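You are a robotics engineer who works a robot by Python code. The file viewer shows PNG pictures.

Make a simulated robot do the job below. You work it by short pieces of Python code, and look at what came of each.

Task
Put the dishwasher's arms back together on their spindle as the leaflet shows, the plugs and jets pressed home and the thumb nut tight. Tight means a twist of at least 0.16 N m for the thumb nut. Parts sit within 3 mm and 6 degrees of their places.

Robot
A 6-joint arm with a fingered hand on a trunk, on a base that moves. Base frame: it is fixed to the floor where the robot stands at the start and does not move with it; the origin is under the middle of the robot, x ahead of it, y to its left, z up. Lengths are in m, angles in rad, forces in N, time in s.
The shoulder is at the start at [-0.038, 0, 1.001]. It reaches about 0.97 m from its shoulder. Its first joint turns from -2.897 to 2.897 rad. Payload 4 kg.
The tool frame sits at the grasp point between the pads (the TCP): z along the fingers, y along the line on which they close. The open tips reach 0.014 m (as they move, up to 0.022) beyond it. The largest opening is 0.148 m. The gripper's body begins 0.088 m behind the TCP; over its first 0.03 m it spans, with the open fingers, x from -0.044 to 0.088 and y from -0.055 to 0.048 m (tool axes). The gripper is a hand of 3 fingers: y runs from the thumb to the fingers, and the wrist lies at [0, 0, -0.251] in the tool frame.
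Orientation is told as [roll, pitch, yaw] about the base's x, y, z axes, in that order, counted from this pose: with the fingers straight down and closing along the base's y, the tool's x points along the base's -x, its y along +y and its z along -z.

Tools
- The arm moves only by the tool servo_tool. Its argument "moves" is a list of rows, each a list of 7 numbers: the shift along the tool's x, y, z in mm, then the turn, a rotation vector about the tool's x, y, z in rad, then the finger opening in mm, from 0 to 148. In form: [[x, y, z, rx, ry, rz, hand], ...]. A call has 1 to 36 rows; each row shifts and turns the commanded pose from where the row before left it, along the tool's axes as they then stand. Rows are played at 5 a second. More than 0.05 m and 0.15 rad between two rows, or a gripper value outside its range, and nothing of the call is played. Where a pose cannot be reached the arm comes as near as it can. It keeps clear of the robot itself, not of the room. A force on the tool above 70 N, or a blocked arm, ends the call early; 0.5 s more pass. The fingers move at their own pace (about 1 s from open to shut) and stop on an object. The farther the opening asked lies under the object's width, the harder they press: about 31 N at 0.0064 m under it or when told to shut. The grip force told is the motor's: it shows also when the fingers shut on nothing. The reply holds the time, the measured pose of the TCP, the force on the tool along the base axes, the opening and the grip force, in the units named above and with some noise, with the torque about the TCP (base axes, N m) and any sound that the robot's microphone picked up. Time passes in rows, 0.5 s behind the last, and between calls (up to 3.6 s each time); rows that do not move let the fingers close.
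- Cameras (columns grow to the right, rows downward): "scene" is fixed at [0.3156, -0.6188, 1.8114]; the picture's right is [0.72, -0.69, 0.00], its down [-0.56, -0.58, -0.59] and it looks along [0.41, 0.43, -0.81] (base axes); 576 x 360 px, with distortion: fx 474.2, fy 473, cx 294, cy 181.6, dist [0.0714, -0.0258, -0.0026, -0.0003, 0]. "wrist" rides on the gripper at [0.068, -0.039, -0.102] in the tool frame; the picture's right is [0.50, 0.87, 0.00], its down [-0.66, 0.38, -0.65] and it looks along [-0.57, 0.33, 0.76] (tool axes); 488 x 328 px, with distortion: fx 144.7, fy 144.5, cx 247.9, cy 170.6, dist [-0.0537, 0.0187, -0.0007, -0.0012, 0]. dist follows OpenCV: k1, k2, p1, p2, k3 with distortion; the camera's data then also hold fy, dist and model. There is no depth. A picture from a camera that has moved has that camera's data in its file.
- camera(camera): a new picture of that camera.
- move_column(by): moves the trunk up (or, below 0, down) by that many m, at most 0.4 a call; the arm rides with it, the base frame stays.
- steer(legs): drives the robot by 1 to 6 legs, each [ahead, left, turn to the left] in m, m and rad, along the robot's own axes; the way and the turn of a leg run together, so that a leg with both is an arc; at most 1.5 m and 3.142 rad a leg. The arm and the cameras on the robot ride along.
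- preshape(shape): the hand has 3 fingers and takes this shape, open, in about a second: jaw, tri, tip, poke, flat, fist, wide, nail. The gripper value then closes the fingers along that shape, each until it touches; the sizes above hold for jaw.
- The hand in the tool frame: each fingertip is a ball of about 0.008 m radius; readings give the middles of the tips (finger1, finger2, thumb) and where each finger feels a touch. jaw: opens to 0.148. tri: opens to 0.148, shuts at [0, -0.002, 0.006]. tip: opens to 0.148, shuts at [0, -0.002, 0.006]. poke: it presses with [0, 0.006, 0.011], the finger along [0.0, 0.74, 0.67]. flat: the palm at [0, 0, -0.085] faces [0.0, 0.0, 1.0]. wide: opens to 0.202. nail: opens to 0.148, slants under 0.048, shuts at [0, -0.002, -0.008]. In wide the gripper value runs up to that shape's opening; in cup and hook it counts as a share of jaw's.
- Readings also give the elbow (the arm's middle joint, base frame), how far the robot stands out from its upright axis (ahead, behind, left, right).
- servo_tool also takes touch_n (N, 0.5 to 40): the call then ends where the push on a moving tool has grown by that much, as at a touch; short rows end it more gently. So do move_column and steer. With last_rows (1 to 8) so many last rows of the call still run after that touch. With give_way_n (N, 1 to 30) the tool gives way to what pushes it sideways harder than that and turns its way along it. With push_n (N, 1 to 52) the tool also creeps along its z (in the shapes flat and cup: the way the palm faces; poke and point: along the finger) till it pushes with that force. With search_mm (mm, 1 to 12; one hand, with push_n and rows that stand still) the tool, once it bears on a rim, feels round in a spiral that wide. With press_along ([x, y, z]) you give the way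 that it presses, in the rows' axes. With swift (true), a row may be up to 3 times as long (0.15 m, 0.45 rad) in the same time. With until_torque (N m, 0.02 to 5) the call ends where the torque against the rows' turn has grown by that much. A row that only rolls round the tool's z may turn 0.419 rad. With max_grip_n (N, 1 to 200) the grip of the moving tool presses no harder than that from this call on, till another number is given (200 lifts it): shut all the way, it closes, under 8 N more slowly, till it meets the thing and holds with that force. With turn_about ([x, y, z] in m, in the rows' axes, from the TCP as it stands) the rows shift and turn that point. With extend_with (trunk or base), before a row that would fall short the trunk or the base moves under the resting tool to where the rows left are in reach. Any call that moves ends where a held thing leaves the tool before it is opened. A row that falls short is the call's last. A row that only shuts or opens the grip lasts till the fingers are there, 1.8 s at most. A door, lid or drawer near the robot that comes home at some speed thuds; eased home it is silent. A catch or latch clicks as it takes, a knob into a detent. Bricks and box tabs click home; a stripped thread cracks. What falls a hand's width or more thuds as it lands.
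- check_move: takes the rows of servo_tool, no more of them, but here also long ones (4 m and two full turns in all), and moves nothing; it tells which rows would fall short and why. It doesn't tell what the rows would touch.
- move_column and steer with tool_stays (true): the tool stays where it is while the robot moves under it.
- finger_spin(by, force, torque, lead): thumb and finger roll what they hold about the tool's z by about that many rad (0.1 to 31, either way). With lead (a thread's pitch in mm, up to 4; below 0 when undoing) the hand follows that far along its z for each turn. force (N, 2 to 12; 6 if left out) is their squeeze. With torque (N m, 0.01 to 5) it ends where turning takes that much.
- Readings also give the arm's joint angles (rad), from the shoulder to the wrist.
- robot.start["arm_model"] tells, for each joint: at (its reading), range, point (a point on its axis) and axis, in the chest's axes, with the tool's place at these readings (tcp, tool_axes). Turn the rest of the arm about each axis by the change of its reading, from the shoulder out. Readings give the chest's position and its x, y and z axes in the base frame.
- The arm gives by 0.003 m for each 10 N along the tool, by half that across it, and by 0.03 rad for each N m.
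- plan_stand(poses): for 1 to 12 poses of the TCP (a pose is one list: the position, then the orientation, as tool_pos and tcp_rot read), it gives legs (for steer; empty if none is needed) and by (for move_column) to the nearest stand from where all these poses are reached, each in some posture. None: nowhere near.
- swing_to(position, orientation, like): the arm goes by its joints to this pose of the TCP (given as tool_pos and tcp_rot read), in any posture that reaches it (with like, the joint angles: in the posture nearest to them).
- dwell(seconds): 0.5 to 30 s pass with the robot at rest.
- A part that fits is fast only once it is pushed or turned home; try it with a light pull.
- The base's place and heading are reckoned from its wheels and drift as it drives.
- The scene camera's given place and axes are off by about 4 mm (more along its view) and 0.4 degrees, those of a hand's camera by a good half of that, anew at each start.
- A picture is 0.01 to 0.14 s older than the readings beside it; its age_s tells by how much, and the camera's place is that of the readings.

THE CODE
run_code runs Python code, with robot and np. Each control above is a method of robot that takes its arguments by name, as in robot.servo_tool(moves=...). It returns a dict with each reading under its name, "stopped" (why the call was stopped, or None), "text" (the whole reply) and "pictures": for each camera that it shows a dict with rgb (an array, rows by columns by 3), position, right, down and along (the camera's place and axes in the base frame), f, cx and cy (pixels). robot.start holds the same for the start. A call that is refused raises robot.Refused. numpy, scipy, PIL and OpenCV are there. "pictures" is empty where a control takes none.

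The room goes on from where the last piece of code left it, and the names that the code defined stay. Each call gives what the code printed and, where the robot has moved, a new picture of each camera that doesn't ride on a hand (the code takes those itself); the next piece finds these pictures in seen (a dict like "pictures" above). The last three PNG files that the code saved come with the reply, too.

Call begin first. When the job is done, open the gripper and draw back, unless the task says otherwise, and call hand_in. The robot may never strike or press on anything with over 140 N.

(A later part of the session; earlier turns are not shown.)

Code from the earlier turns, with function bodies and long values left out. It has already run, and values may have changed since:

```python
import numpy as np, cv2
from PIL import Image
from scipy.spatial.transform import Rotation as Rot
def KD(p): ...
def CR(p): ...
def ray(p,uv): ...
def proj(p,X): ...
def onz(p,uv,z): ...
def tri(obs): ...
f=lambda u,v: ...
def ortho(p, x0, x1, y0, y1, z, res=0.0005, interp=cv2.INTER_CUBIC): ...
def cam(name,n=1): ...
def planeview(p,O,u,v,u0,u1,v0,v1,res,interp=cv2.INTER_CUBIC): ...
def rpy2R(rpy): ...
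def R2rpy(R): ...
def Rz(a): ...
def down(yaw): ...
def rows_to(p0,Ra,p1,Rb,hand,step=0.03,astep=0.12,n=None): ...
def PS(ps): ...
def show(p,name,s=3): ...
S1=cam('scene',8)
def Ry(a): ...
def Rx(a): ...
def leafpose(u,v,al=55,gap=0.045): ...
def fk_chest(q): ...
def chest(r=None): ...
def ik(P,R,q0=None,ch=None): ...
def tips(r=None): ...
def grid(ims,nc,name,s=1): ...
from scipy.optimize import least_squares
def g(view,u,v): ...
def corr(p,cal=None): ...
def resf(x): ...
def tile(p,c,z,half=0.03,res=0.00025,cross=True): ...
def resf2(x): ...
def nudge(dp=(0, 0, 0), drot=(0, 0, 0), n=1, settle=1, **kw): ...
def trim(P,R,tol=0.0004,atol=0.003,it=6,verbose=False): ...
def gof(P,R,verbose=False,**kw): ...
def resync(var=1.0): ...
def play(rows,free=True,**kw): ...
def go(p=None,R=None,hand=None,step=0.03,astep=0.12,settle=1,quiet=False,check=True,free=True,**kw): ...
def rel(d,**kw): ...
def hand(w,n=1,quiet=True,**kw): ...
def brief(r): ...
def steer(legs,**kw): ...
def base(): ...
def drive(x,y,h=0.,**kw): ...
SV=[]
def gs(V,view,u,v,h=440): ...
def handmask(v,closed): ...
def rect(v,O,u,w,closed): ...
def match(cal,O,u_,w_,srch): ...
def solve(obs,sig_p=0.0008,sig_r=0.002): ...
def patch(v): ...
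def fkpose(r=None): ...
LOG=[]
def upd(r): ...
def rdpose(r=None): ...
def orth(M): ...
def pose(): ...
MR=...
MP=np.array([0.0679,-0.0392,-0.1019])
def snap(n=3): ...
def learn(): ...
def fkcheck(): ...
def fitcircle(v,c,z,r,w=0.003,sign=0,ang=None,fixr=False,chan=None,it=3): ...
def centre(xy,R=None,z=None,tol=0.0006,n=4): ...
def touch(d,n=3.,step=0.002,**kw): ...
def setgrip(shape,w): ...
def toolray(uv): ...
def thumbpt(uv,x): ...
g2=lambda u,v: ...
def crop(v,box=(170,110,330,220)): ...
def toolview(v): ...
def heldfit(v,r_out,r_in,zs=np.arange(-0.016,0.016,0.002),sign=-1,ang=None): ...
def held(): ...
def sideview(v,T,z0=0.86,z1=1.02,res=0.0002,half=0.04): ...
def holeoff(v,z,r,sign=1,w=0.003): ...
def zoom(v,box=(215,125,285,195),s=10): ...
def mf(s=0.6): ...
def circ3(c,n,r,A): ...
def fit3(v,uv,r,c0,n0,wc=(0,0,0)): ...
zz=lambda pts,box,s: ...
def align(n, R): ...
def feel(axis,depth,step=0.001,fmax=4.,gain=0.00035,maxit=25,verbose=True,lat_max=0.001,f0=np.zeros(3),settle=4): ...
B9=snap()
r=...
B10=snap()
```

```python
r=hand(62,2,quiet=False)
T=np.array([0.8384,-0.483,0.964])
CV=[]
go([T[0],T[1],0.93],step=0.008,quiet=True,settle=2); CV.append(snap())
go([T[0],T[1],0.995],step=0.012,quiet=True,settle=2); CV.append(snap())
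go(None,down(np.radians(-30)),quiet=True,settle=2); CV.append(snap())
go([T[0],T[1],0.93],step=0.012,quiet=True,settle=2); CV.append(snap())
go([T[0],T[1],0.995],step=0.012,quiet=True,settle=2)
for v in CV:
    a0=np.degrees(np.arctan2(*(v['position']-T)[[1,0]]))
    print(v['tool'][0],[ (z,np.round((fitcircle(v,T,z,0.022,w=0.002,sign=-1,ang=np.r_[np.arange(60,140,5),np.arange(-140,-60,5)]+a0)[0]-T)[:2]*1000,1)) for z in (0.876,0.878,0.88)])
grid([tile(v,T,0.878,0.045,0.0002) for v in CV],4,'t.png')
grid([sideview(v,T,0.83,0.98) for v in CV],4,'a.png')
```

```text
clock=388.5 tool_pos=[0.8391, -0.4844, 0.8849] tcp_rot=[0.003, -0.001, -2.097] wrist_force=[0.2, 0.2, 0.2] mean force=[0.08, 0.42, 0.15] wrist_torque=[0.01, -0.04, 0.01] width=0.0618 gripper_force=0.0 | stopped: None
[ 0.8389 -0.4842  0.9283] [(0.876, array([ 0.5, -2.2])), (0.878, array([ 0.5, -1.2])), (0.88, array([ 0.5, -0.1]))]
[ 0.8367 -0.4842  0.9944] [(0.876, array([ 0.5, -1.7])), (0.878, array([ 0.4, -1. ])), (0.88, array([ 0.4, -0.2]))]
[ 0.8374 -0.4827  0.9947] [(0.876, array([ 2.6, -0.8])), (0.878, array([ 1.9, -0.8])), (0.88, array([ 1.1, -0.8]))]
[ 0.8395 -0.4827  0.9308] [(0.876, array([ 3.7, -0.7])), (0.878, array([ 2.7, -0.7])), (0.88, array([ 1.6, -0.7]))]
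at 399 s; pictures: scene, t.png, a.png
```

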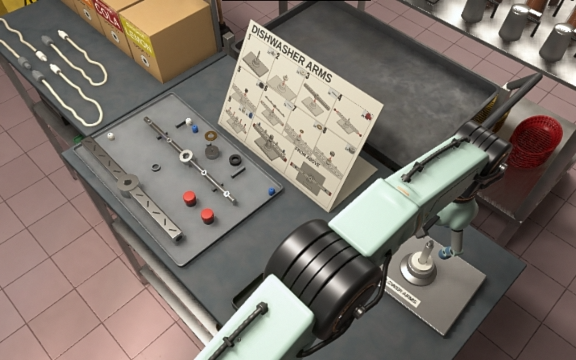

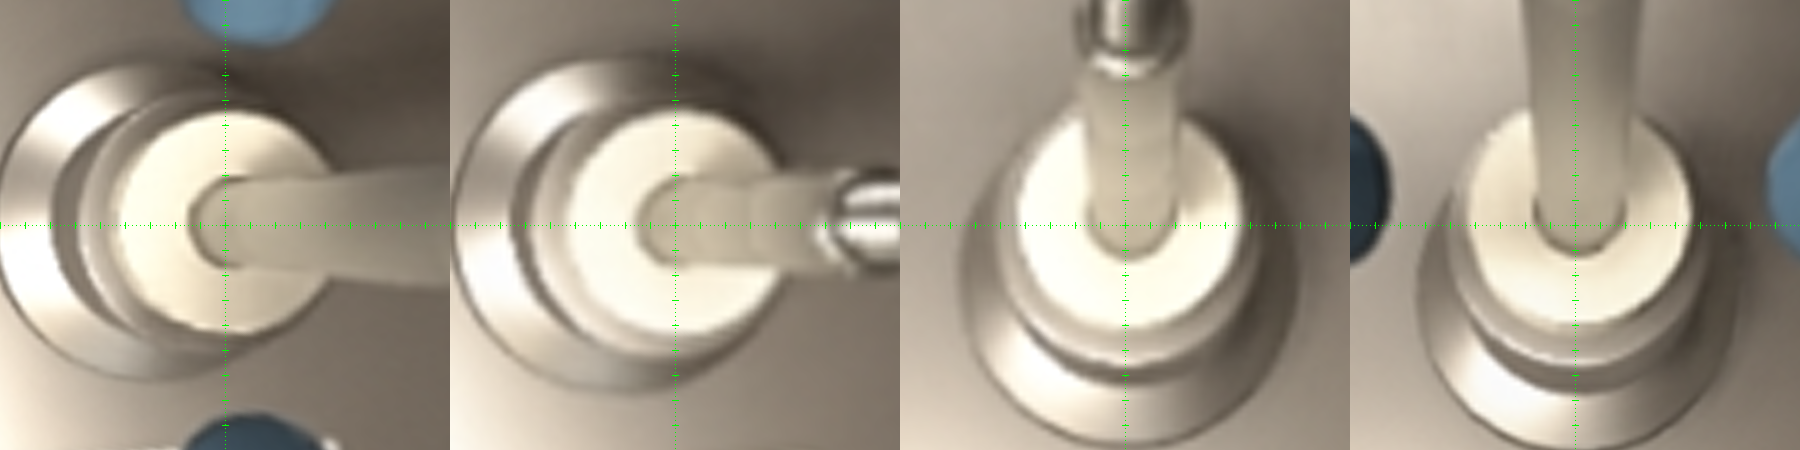

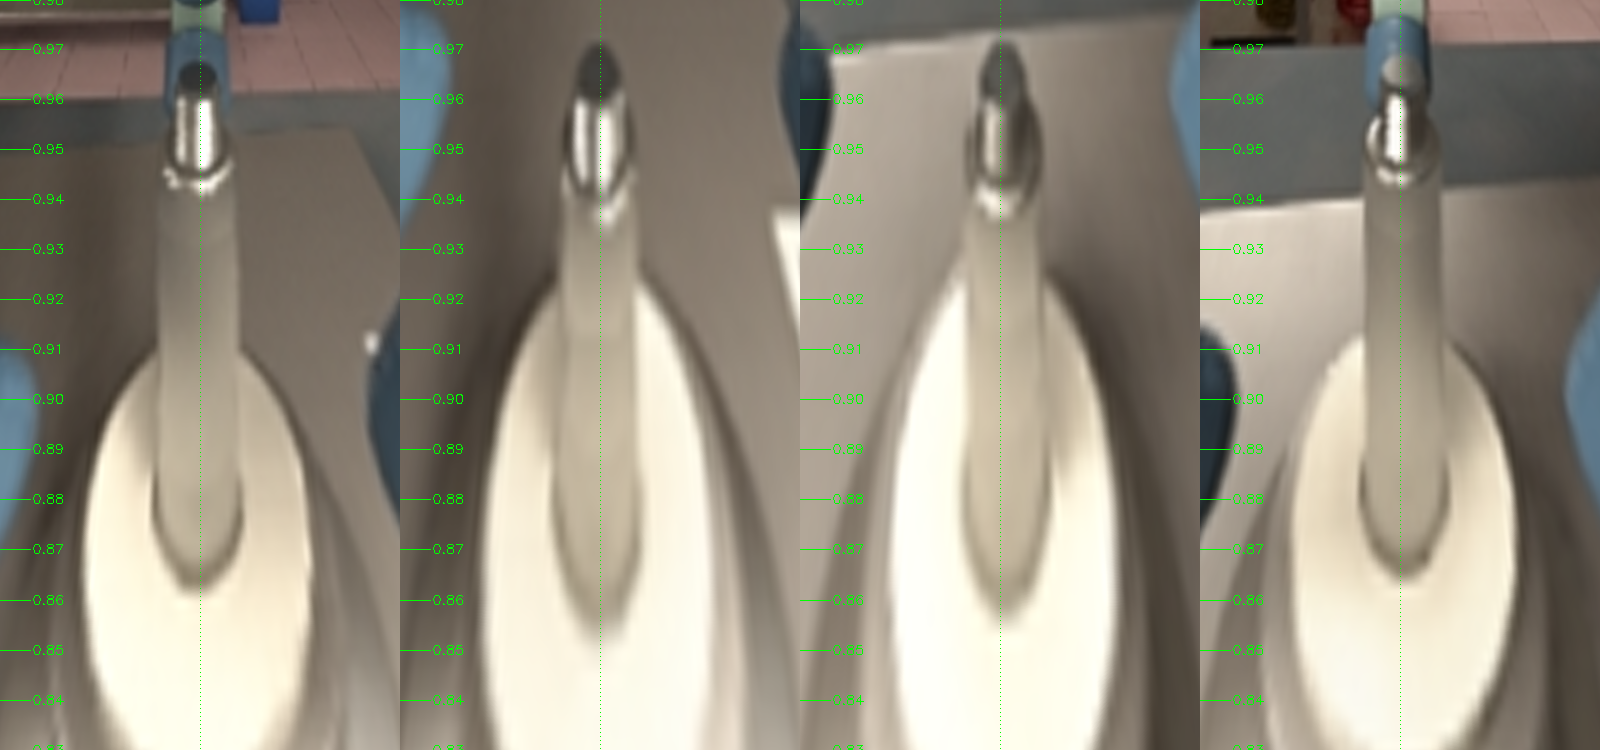

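```python
go([0.70,-0.45,0.99],down(np.radians(-110)),quiet=True)
go([0.56,-0.33,0.93],down(np.radians(-210)),hand=148,quiet=True,settle=2)
D=snap(); Image.fromarray(D['rgb'][::-1,::-1]).resize((976,656),Image.LANCZOS).save('d.png')
go([0.56,-0.46,0.96],down(np.radians(-110)),quiet=True)
drive(0.08,0.16)
WV=[]
for P,yw in [([0.504,0.161,0.92],-120),([0.504,0.161,0.92],-210),([0.504,0.0,0.90],-180),([0.504,0.161,0.92],-120),([0.504,0.161,0.92],-30),([0.504,-0.02,0.90],50)]:
    go(P,down(np.radians(yw)),quiet=True,settle=2); WV.append(snap())
grid([v['rgb'][:220] for v in WV],2,'a.png',2)
```

```text
dt 6.2 base [0.0885, 0.1836, -0.004] [0.471, 0.26, 0.349, 0.26] [-0.309, 0.008]
clock=414.6 tool_pos=[0.4864, 0.2059, 0.9594] tcp_rot=[-0.005, -0.003, -1.913] wrist_force=[-0.3, -0.1, 0.0] wrist_torque=[-0.01, 0.02, -0.01] width=0.147 gripper_force=0.0 | stopped: None
at 429 s; pictures: scene, d.png, a.png
```

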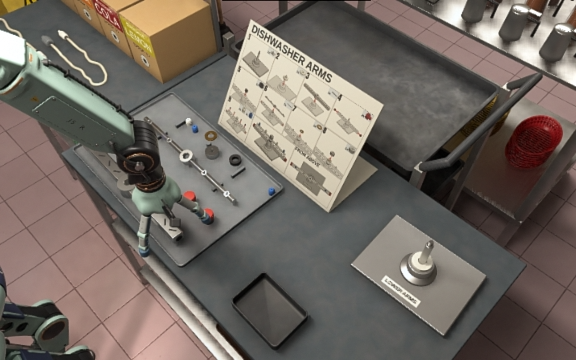

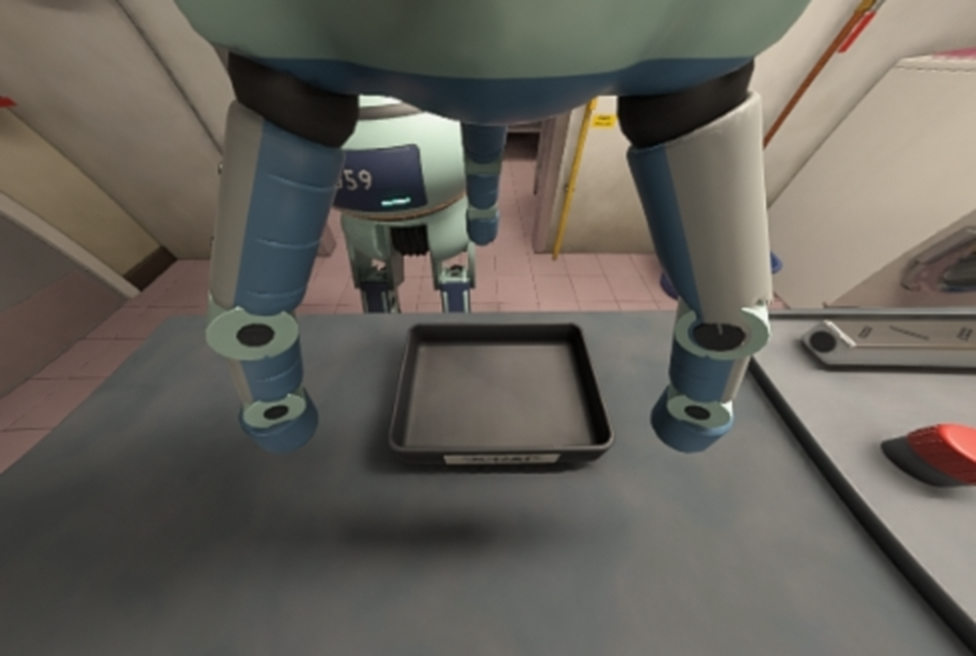

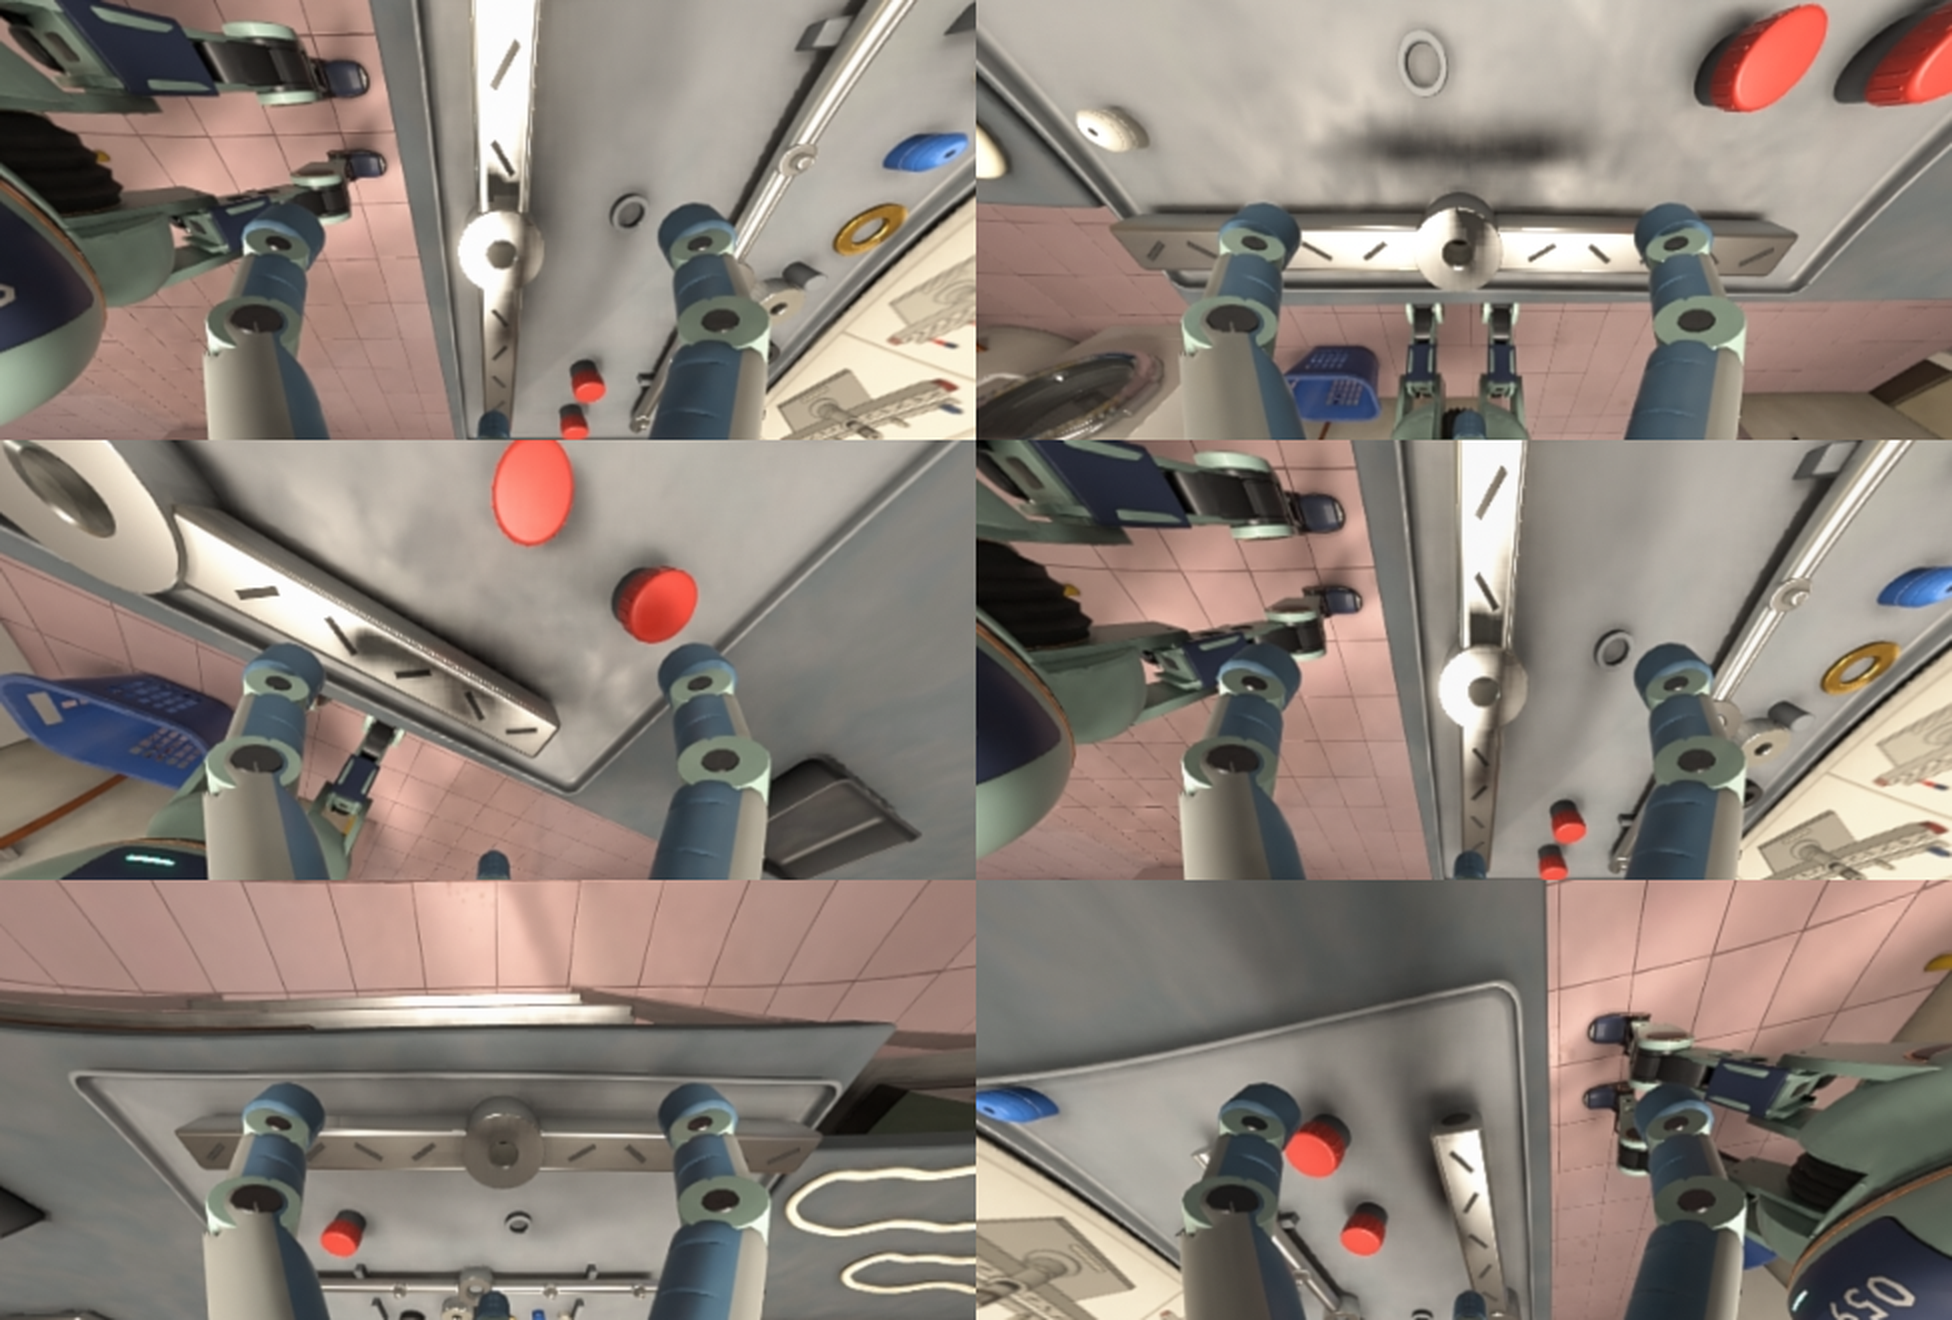

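```python
H,res=tri([gs(WV,0,502,254),gs(WV,1,1458,255),gs(WV,3,1484,691),gs(WV,4,504,1155)]); print(H,res)
for v in (WV[0],WV[1],WV[3],WV[4]):
    print(fitcircle(v,H,H[2],0.024,w=0.003),fitcircle(v,H,H[2],0.0085,w=0.002))
# slot centres on the tube top
print(tri([gs(WV,1,1541,252),gs(WV,2,257,593),gs(WV,4,423,1152),gs(WV,0,500,317)]))
print(tri([gs(WV,1,1376,251),gs(WV,4,581,1154),gs(WV,0,503,158)]))
print(tri([gs(WV,1,1755,257),gs(WV,2,521,731),gs(WV,4,216,1153),gs(WV,5,1462,1161)]))
print(tri([gs(WV,1,1156,248),gs(WV,4,783,1157)]))
ims=[ortho(v,0.46,0.55,-0.06,0.39,0.853,0.00025) for v in (WV[1],WV[4],WV[2],WV[5])]
grid(ims,1,'a.png')
```

```text
[0.51   0.168  0.8619] [array([-0.6,  0.1]), array([-0.3, -0.5]), array([0.1, 0.2]), array([0. , 0.1])]
(array([0.51  , 0.1676, 0.8619]), np.float64(0.02545290013782587), 0.00015343158996414426) (array([0.5104, 0.1678, 0.8619]), np.float64(0.008988489040353324), 0.000148419411106584)
(array([0.51  , 0.1677, 0.8619]), np.float64(0.025491302440577443), 0.00040971608536690546) (array([0.5102, 0.1684, 0.8619]), np.float64(0.008755833491720556), 0.00015517769006402268)
(array([0.5091, 0.1676, 0.8619]), np.float64(0.0254211511835832), 0.00018439348282207717) (array([0.5095, 0.1678, 0.8619]), np.float64(0.00907964136049061), 0.00011919071609786322)
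(array([0.5093, 0.1669, 0.8619]), np.float64(0.02551974220808685), 0.00029280124013931) (array([0.5097, 0.1674, 0.8619]), np.float64(0.00924179954611799), 0.0002799378932789179)
(array([0.5095, 0.1179, 0.8572]), [array([ 0.6, -0.2]), array([-0.7, -1. ]), array([ 0.4, -0.4]), array([-0.2,  0.2])])
(array([0.5108, 0.2167, 0.8582]), [array([-0.5, -0.3]), array([ 0.2, -0.2]), array([-0.1,  0.8])])
(array([ 0.508 , -0.0166,  0.8569]), [array([ 1. , -0.3]), array([-0.2, -0.5]), array([-0.5, -0.9]), array([-0.2,  0.4])])
(array([0.5128, 0.3512, 0.8569]), [array([-0.8,  0.2]), array([-0.7, -0.2])])
at 429 s; pictures: a.png
```

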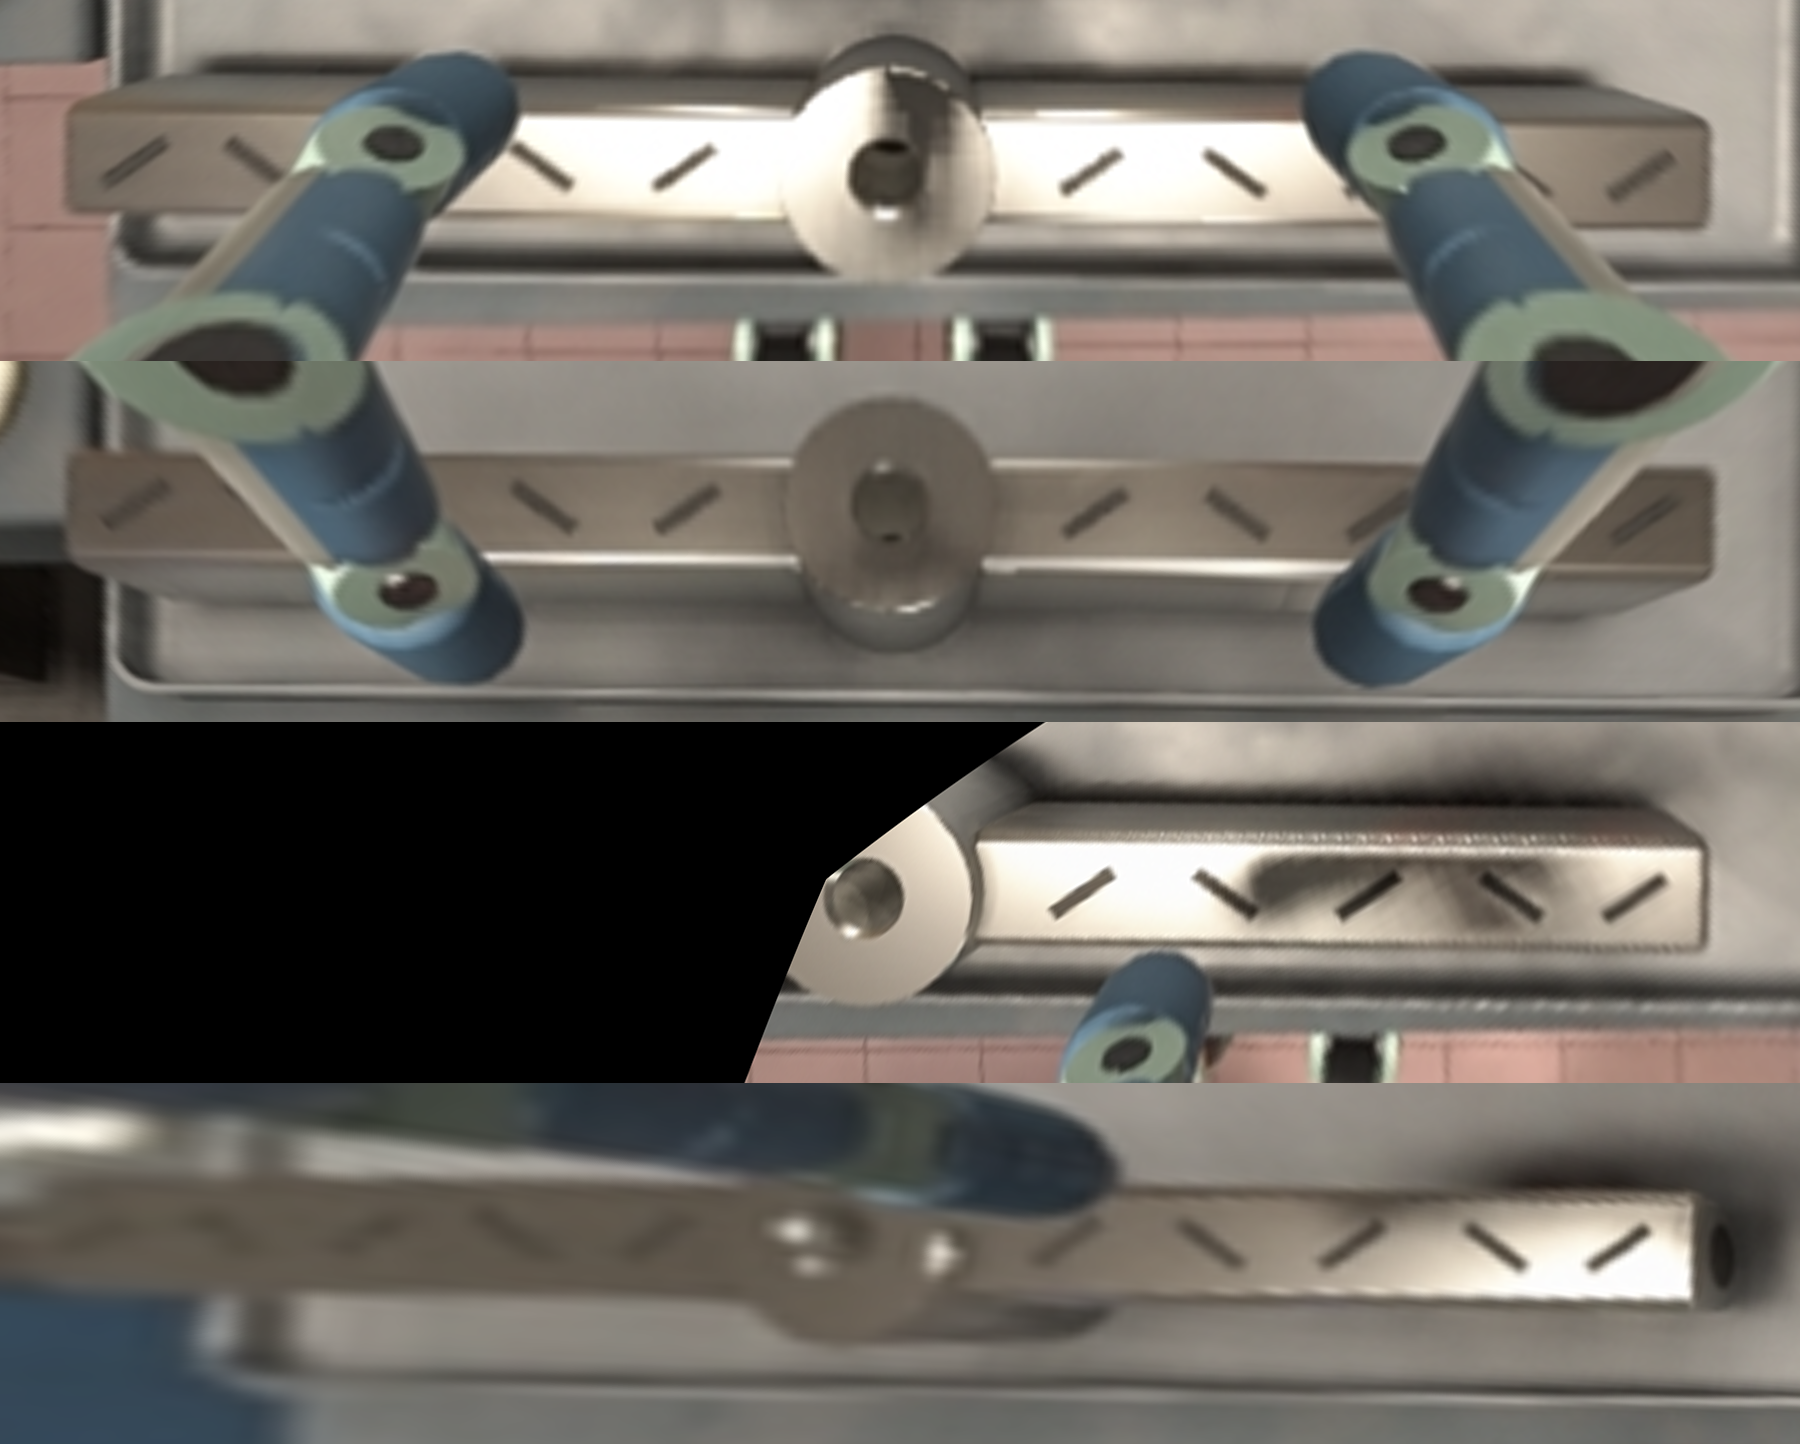

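```python
H=np.array([0.5098,0.1676,0.8615]); Rg=down(np.radians(-30.75))
go([H[0]-0.006,H[1],0.92],Rg,quiet=True)
setgrip('jaw',80)
go([H[0]-0.006,H[1],0.875],step=0.008,quiet=True,settle=2)
W=snap(); print(fitcircle(W,H,H[2],0.0255,w=0.003),pose()[0])
r=touch([0,0,0.851-pose()[0][2]],3,0.002)
W=snap(); show(W,'wrist.png'); print(fitcircle(W,H,H[2],0.0255,w=0.003),pose()[0],mf(1))
```

```text
jaw width 0.0797 [[0.0405, 0.0233, 0.0063], [-0.0411, 0.0239, 0.0063], [-0.0004, -0.0479, 0.0064]]
(array([0.5103, 0.1678, 0.8615]), np.float64(0.025208671254913637), 0.00021352108418816115) [0.5052 0.168  0.8748]
clock=439.4 tool_pos=[0.5057, 0.1676, 0.8504] tcp_rot=[-0.004, 0.003, -0.537] wrist_force=[-0.7, 0.3, 0.1] wrist_torque=[0.0, 0.0, 0.01] width=0.0797 gripper_force=0.0 | stopped: None
   fk [0.5055 0.1678 0.8505]
(array([0.5091, 0.1675, 0.8615]), np.float64(0.025070301850350217), 0.00018725074391427732) [0.5055 0.1678 0.8505] [0.18 0.18 0.24]
at 440 s; pictures: scene, wrist.png
```

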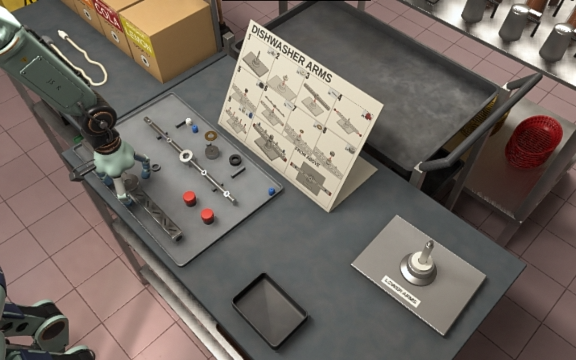

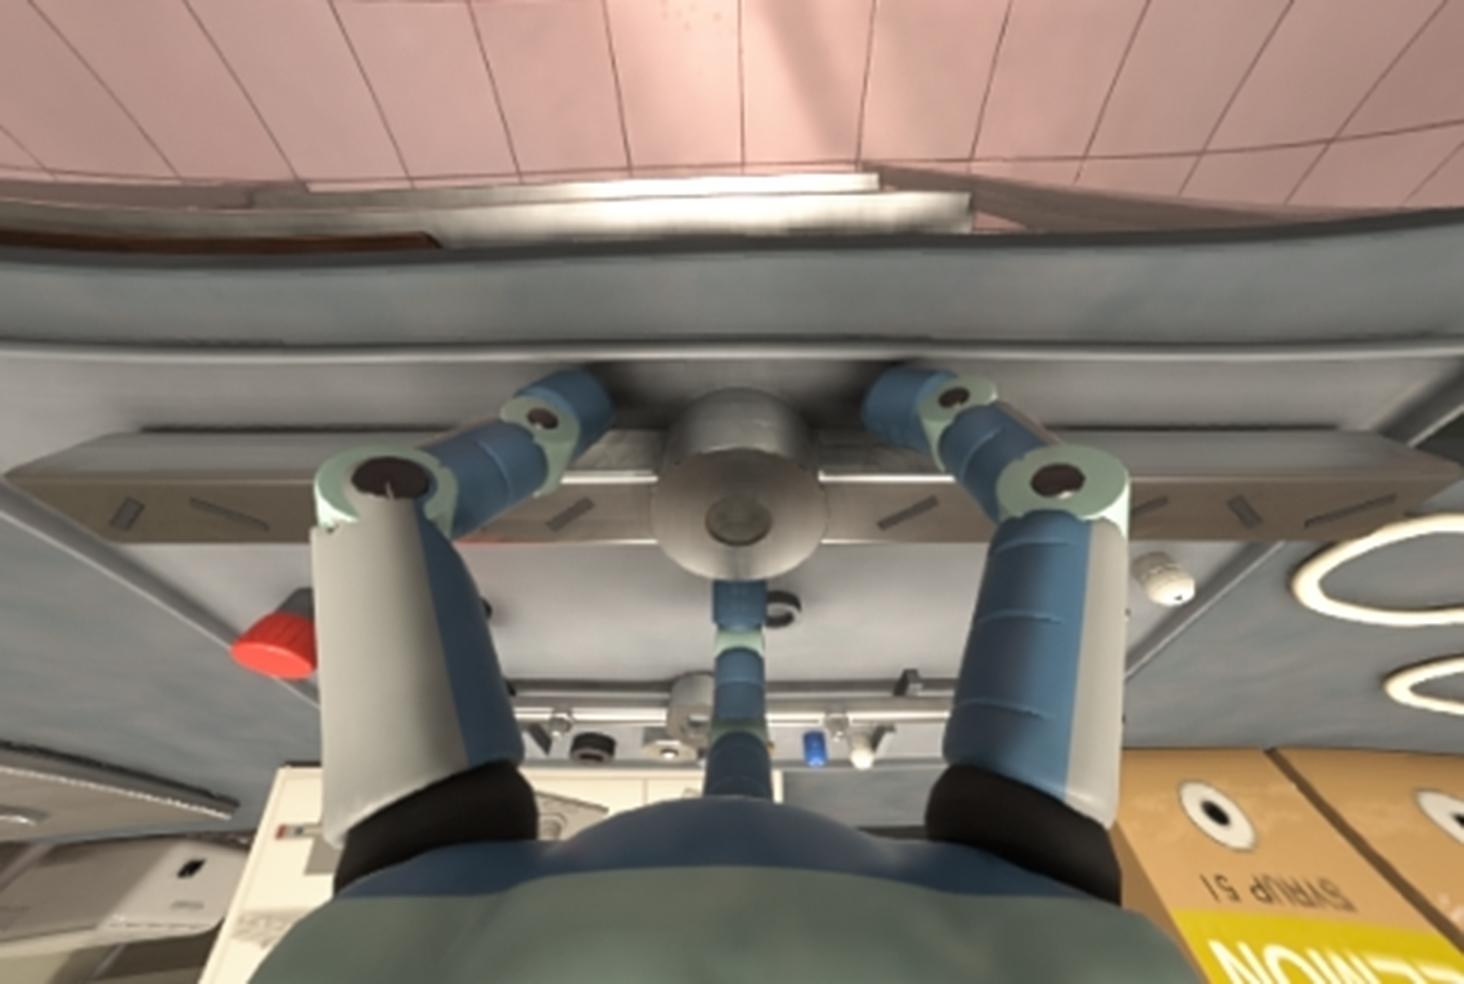

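```python
r=hand(0,3,quiet=False,max_grip_n=6); print(tips())
r=hand(0,4,quiet=False,max_grip_n=25); print(tips())
W=snap(); print(fitcircle(W,H,H[2],0.0255,w=0.003),pose()[0])
r=rel([0,0,0.02],step=0.003,settle=4,free=False); print(tips())
W=snap(); show(W,'wrist.png')
```

```text
clock=442.5 tool_pos=[0.5057, 0.1678, 0.8503] tcp_rot=[-0.004, 0.003, -0.537] wrist_force=[-0.5, 0.0, 0.0] mean force=[-0.13, 0.18, 0.13] wrist_torque=[-0.01, 0.0, -0.02] width=0.052 gripper_force=5.7 | stopped: None
   > touch: [[0.0188, 0.014, 0.0049], [-0.0285, 0.0136, 0.0064], [-0.0052, -0.0294, 0.0053]]
[[ 0.0251  0.0115  0.0057]
 [-0.0322  0.0183  0.006 ]
 [ 0.0001 -0.0323  0.0052]]
clock=443.5 tool_pos=[0.5058, 0.1676, 0.8499] tcp_rot=[-0.004, 0.003, -0.537] wrist_force=[0.5, -0.3, 0.3] mean force=[-0.07, 0.26, -0.28] wrist_torque=[-0.02, 0.0, 0.0] width=0.0497 gripper_force=24.8 | stopped: None
   > touch: [[0.0179, 0.0094, 0.0037], [-0.0279, 0.0151, 0.0055], [-0.0018, -0.0242, 0.0042]]
[[ 0.0236  0.0095  0.004 ]
 [-0.0308  0.0181  0.0052]
 [-0.0012 -0.0291  0.0042]]
(array([0.5104, 0.1651, 0.8615]), np.float64(0.025018308459109084), 0.00023088046655322242) [0.5053 0.1681 0.8497]
clock=445.8 tool_pos=[0.5052, 0.1658, 0.8694] tcp_rot=[-0.004, 0.005, -0.537] wrist_force=[0.2, 0.1, -4.0] mean force=[-0.23, -0.24, -4.06] wrist_torque=[0.01, -0.03, -0.01] width=0.049 gripper_force=25.1 | stopped: None
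   > touch: [[0.0166, 0.0092, 0.0043], [-0.0292, 0.0144, 0.0052], [-0.0022, -0.024, 0.0046]]
[[ 0.0227  0.0093  0.0047]
 [-0.0323  0.0181  0.005 ]
 [-0.0012 -0.0291  0.0042]]
at 446 s; pictures: scene, wrist.png
```

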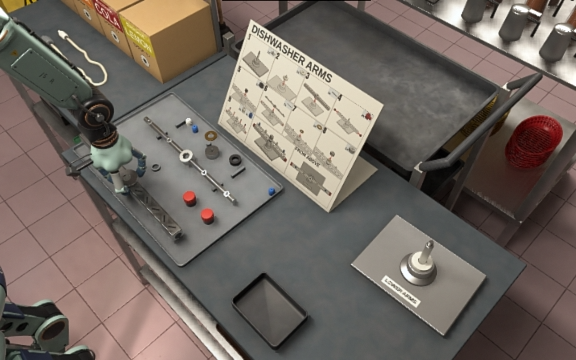

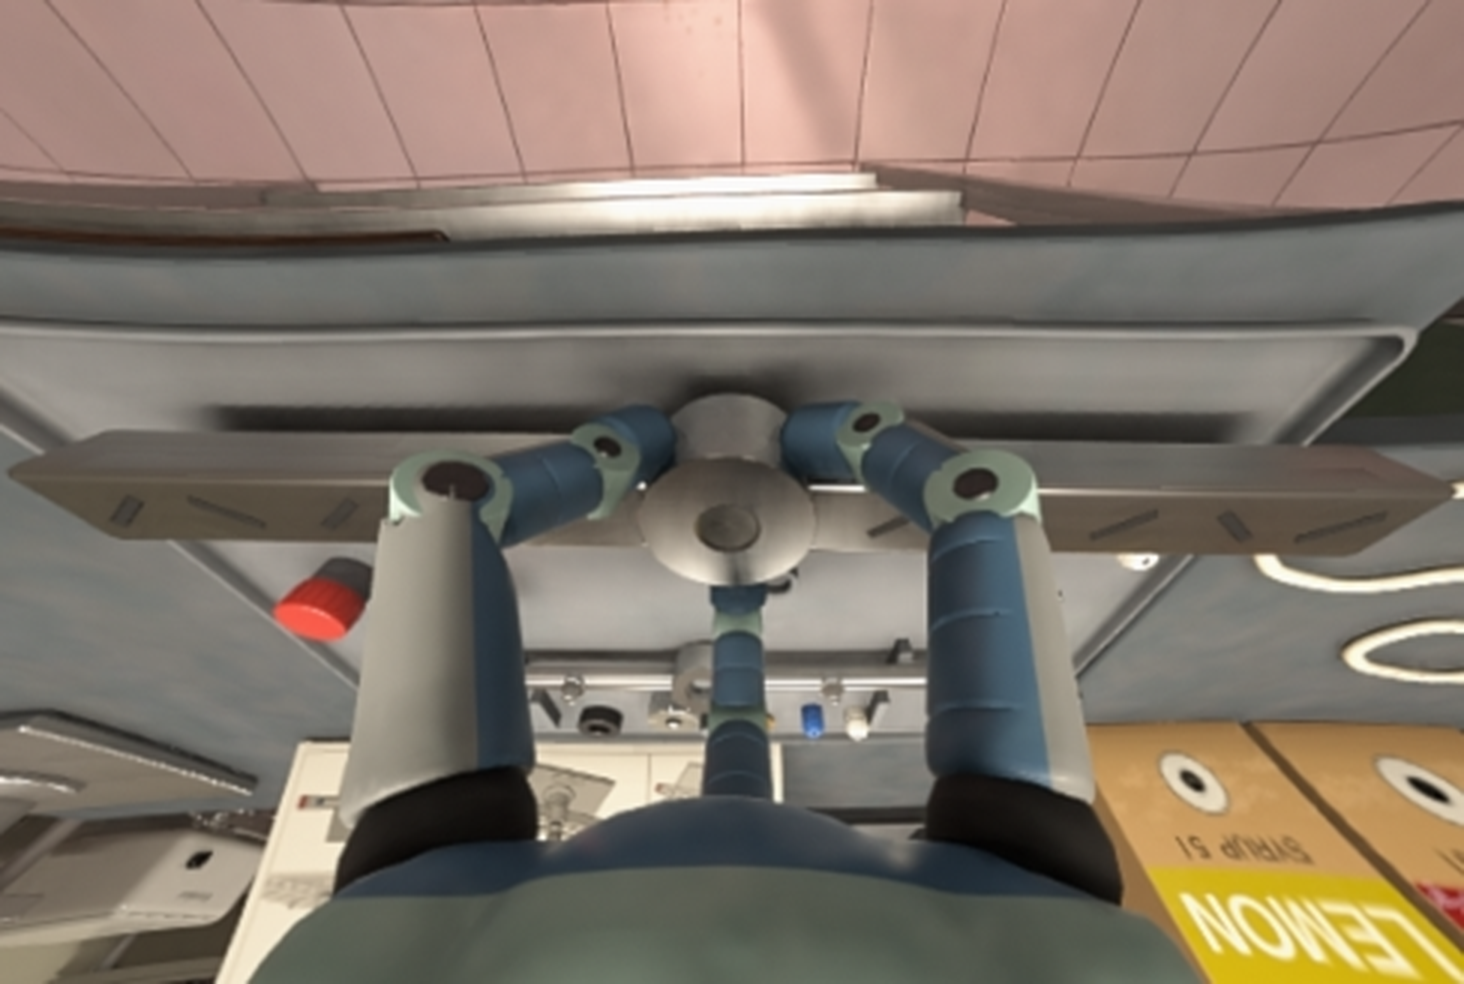

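```python
rel([0,0,0.03],step=0.006,settle=3,quiet=True)
W=snap(4)
def slotfind(v,c,ax,z,ss):
    # dark slot centroids in a top view laid along the arm
    ay=np.cross([0,0,1],ax); out=[]
    for s in ss:
        O=np.array([c[0],c[1],z])+s*ax
        im=planeview(v,O,ax,ay,-0.014,0.014,-0.010,0.010,0.0002).astype(np.float32).mean(2)
        out.append(im)
    return out
q=toolview(W)
ax=np.array([0.5,0.866,0])   # along the arm, in the hand's upright frame
im=planeview(q,np.array([0.005,-0.003,0.0072]),ax,np.cross([0,0,1],ax),-0.22,0.22,-0.05,0.05,0.00024).copy()
im[im.shape[0]//2,::4]=(0,255,0)
for s in np.r_[-(0.05+0.0335*np.arange(5)),0,0.05+0.0335*np.arange(5)]: im[::4,int((s+0.22)/0.00024)]=(0,255,0)
Image.fromarray(im).save('a.png'); show(W,'wrist.png',4)
```

```text
at 448 s; pictures: scene, a.png, wrist.png
```

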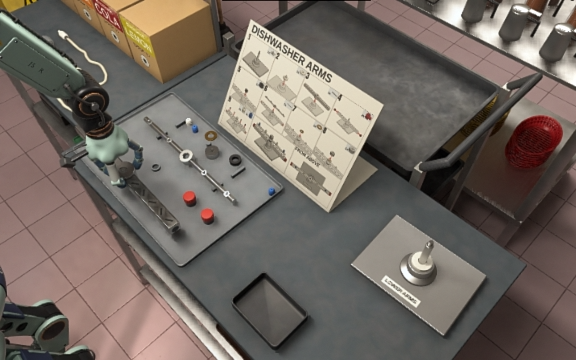

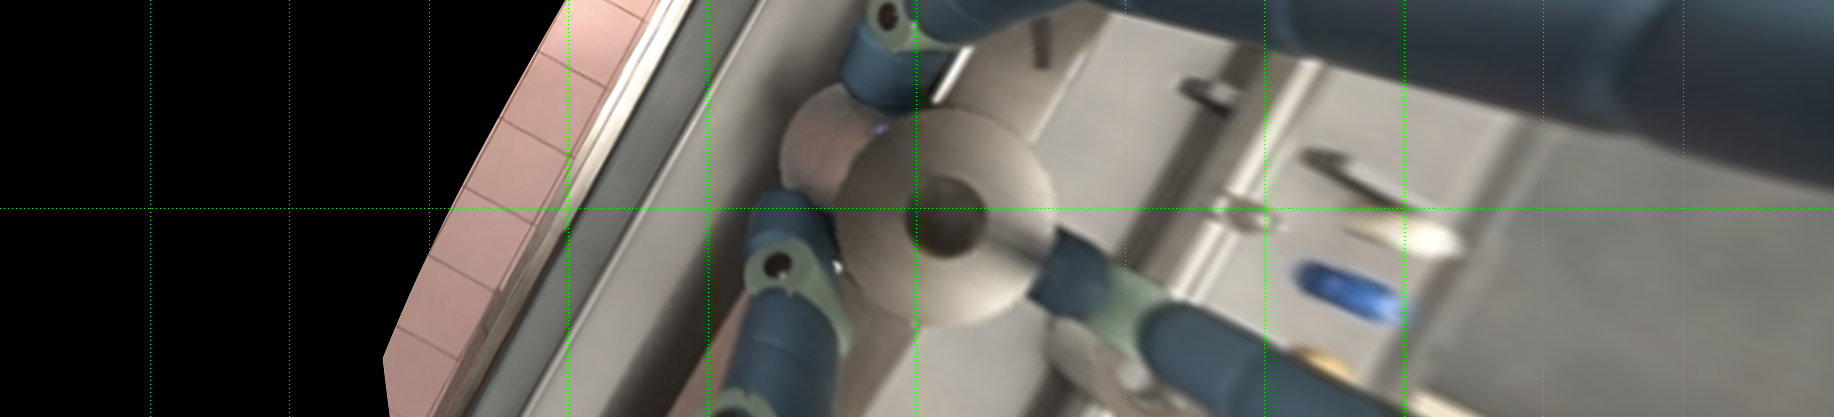

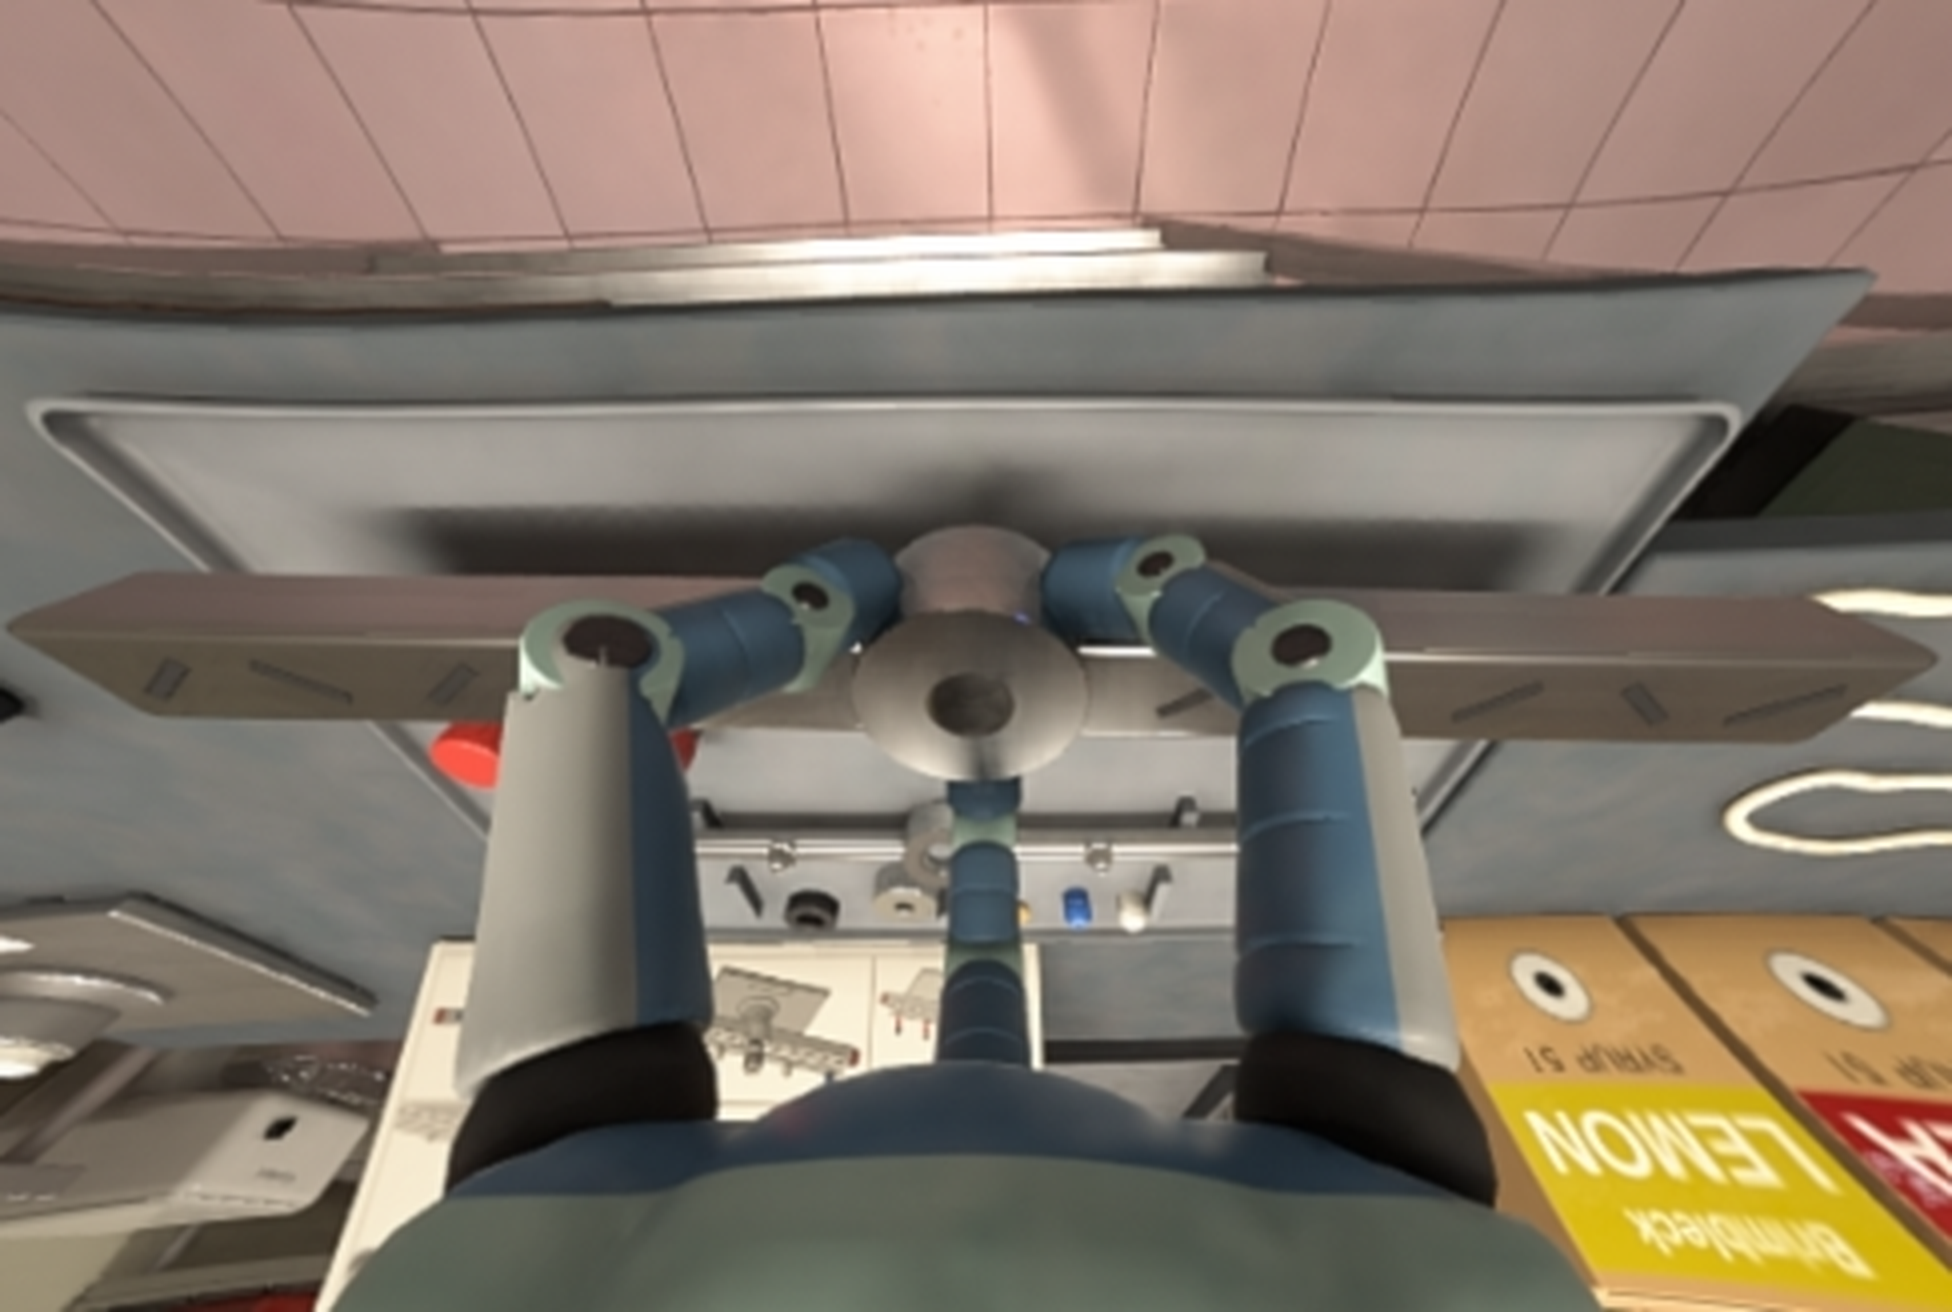

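```python
lb=[l for l in LOG if abs(l['clock']-439.4)<0.06][0]
Pb,Rb=fkpose(lb); Rb=orth(Rb)
def mkview(P,R,like):
    p=dict(like); p['position']=P+R@MP; p['right'],p['down'],p['along']=(R@MR).T; q=corr(p); q['tool']=(P,R); return q
Vb=mkview(Pb,Rb,W)
f4=lambda u,v:((u+.5)/4-.5,(v+.5)/4-.5)
pairs=[((125,513),(166,680),0.8572),((228,513),(301,682),0.8572),((1244,511),(1645,704),0.8572),((1350,509),(1787,705),0.8572),((739,520),(970,703),0.8615),((8,470),(8,626),0.856),((1464,466),(1936,659),0.856),((740,388),(973,525),0.8245),((739,580),(970,779),0.8615)]
Xb=np.array([onz(Vb,f(*a),z) for a,b,z in pairs]); print(Xb)
Hb=Xb[4].copy(); Hb[2]=0.843
Xl=Xb-Hb; uv=np.array([f4(*b) for a,b,z in pairs])
def fun(x): return (proj(W,x[:3]+Xl@Rot.from_rotvec(x[3:]).as_matrix().T)-uv).ravel()
s=least_squares(fun,np.r_[Hb+[0,0,0.05],0,0,0],x_scale=0.001); print(s.x,np.degrees(s.x[3:]),np.round(s.fun,1))
print('sd',np.sqrt(np.diag(np.linalg.inv(s.jac.T@s.jac)))*0.3)
print('tool',W['tool'][0],R2rpy(W['tool'][1]),'before',Pb,R2rpy(Rb))
```

```text
[[ 0.5073 -0.0154  0.8572]
 [ 0.5075  0.0138  0.8572]
 [ 0.5103  0.3202  0.8572]
 [ 0.51    0.3502  0.8572]
 [ 0.508   0.1677  0.8615]
 [ 0.4928 -0.0294  0.856 ]
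 [ 0.4959  0.3646  0.856 ]
 [ 0.4857  0.1681  0.8245]
 [ 0.5339  0.1672  0.8615]]
[ 0.5096  0.1648  0.8944  0.0183  0.0525 -0.0078] [ 1.0507  3.0076 -0.4443] [ 0.  -0.  -0.2  0.1 -0.5  0.4 -0.8  0.2 -0.2  0.8  0.1 -0.5  0.7 -1.   0.6  0.1  0.1  0.1]
sd [0.0001 0.0001 0.0001 0.0006 0.0074 0.0006]
tool [0.5052 0.1681 0.901 ] [-0.0032  0.005  -0.5336] before [0.5055 0.1678 0.8505] [-0.0037  0.0048 -0.5358]
at 448 s; pictures: none, as the robot has not moved
```

```python
Rh=Rot.from_rotvec([0.0183,0.045,-0.0078]).as_matrix()
# the hub in the hand: centre and axes (tool frame)
Pw,Rw=W['tool']; hubc_t=Rw.T@(s.x[:3]-Pw); armax=Rh@np.array([np.cos(np.radians(89.5)),np.sin(np.radians(89.5)),0]); up=Rh@np.array([0,0,1.])
Obj_t=Rw.T@np.c_[armax,np.cross(up,armax),up]; print(hubc_t)
print('cart handle',tri([(S1,f(1265,500)),gs(SV,1,1700,170)]))
go([0.55,0.16,0.99],step=0.015,quiet=True)
drive(0.155,-0.48)
W2=snap(); print(np.abs(crop(W2).astype(int)-crop(W)).mean(),held())
```

```text
[-0.0055 -0.0006  0.0066]
cart handle (array([ 0.8931, -0.3707,  1.0531]), [array([-5.3,  5.2]), array([51., 13.])])
dt 6.6 base [0.1495, -0.4975, -0.006] [0.533, 0.26, 0.349, 0.26] [-0.309, 0.008]
clock=456.2 tool_pos=[0.608, -0.5229, 0.9902] tcp_rot=[-0.004, 0.005, -0.537] wrist_force=[0.5, -0.1, -4.0] wrist_torque=[0.01, 0.0, 0.03] width=0.0482 gripper_force=25.0 | stopped: None
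   > touch: [[0.0166, 0.0099, 0.0052], [-0.0275, 0.0149, 0.0047], [-0.0018, -0.0245, 0.0038]]
39.836079545454545 (0.0482, 25.0, [[0.0166, 0.0099, 0.0052], [-0.0275, 0.0149, 0.0047], [-0.0018, -0.0245, 0.0038]])
at 456 s; pictures: scene
```

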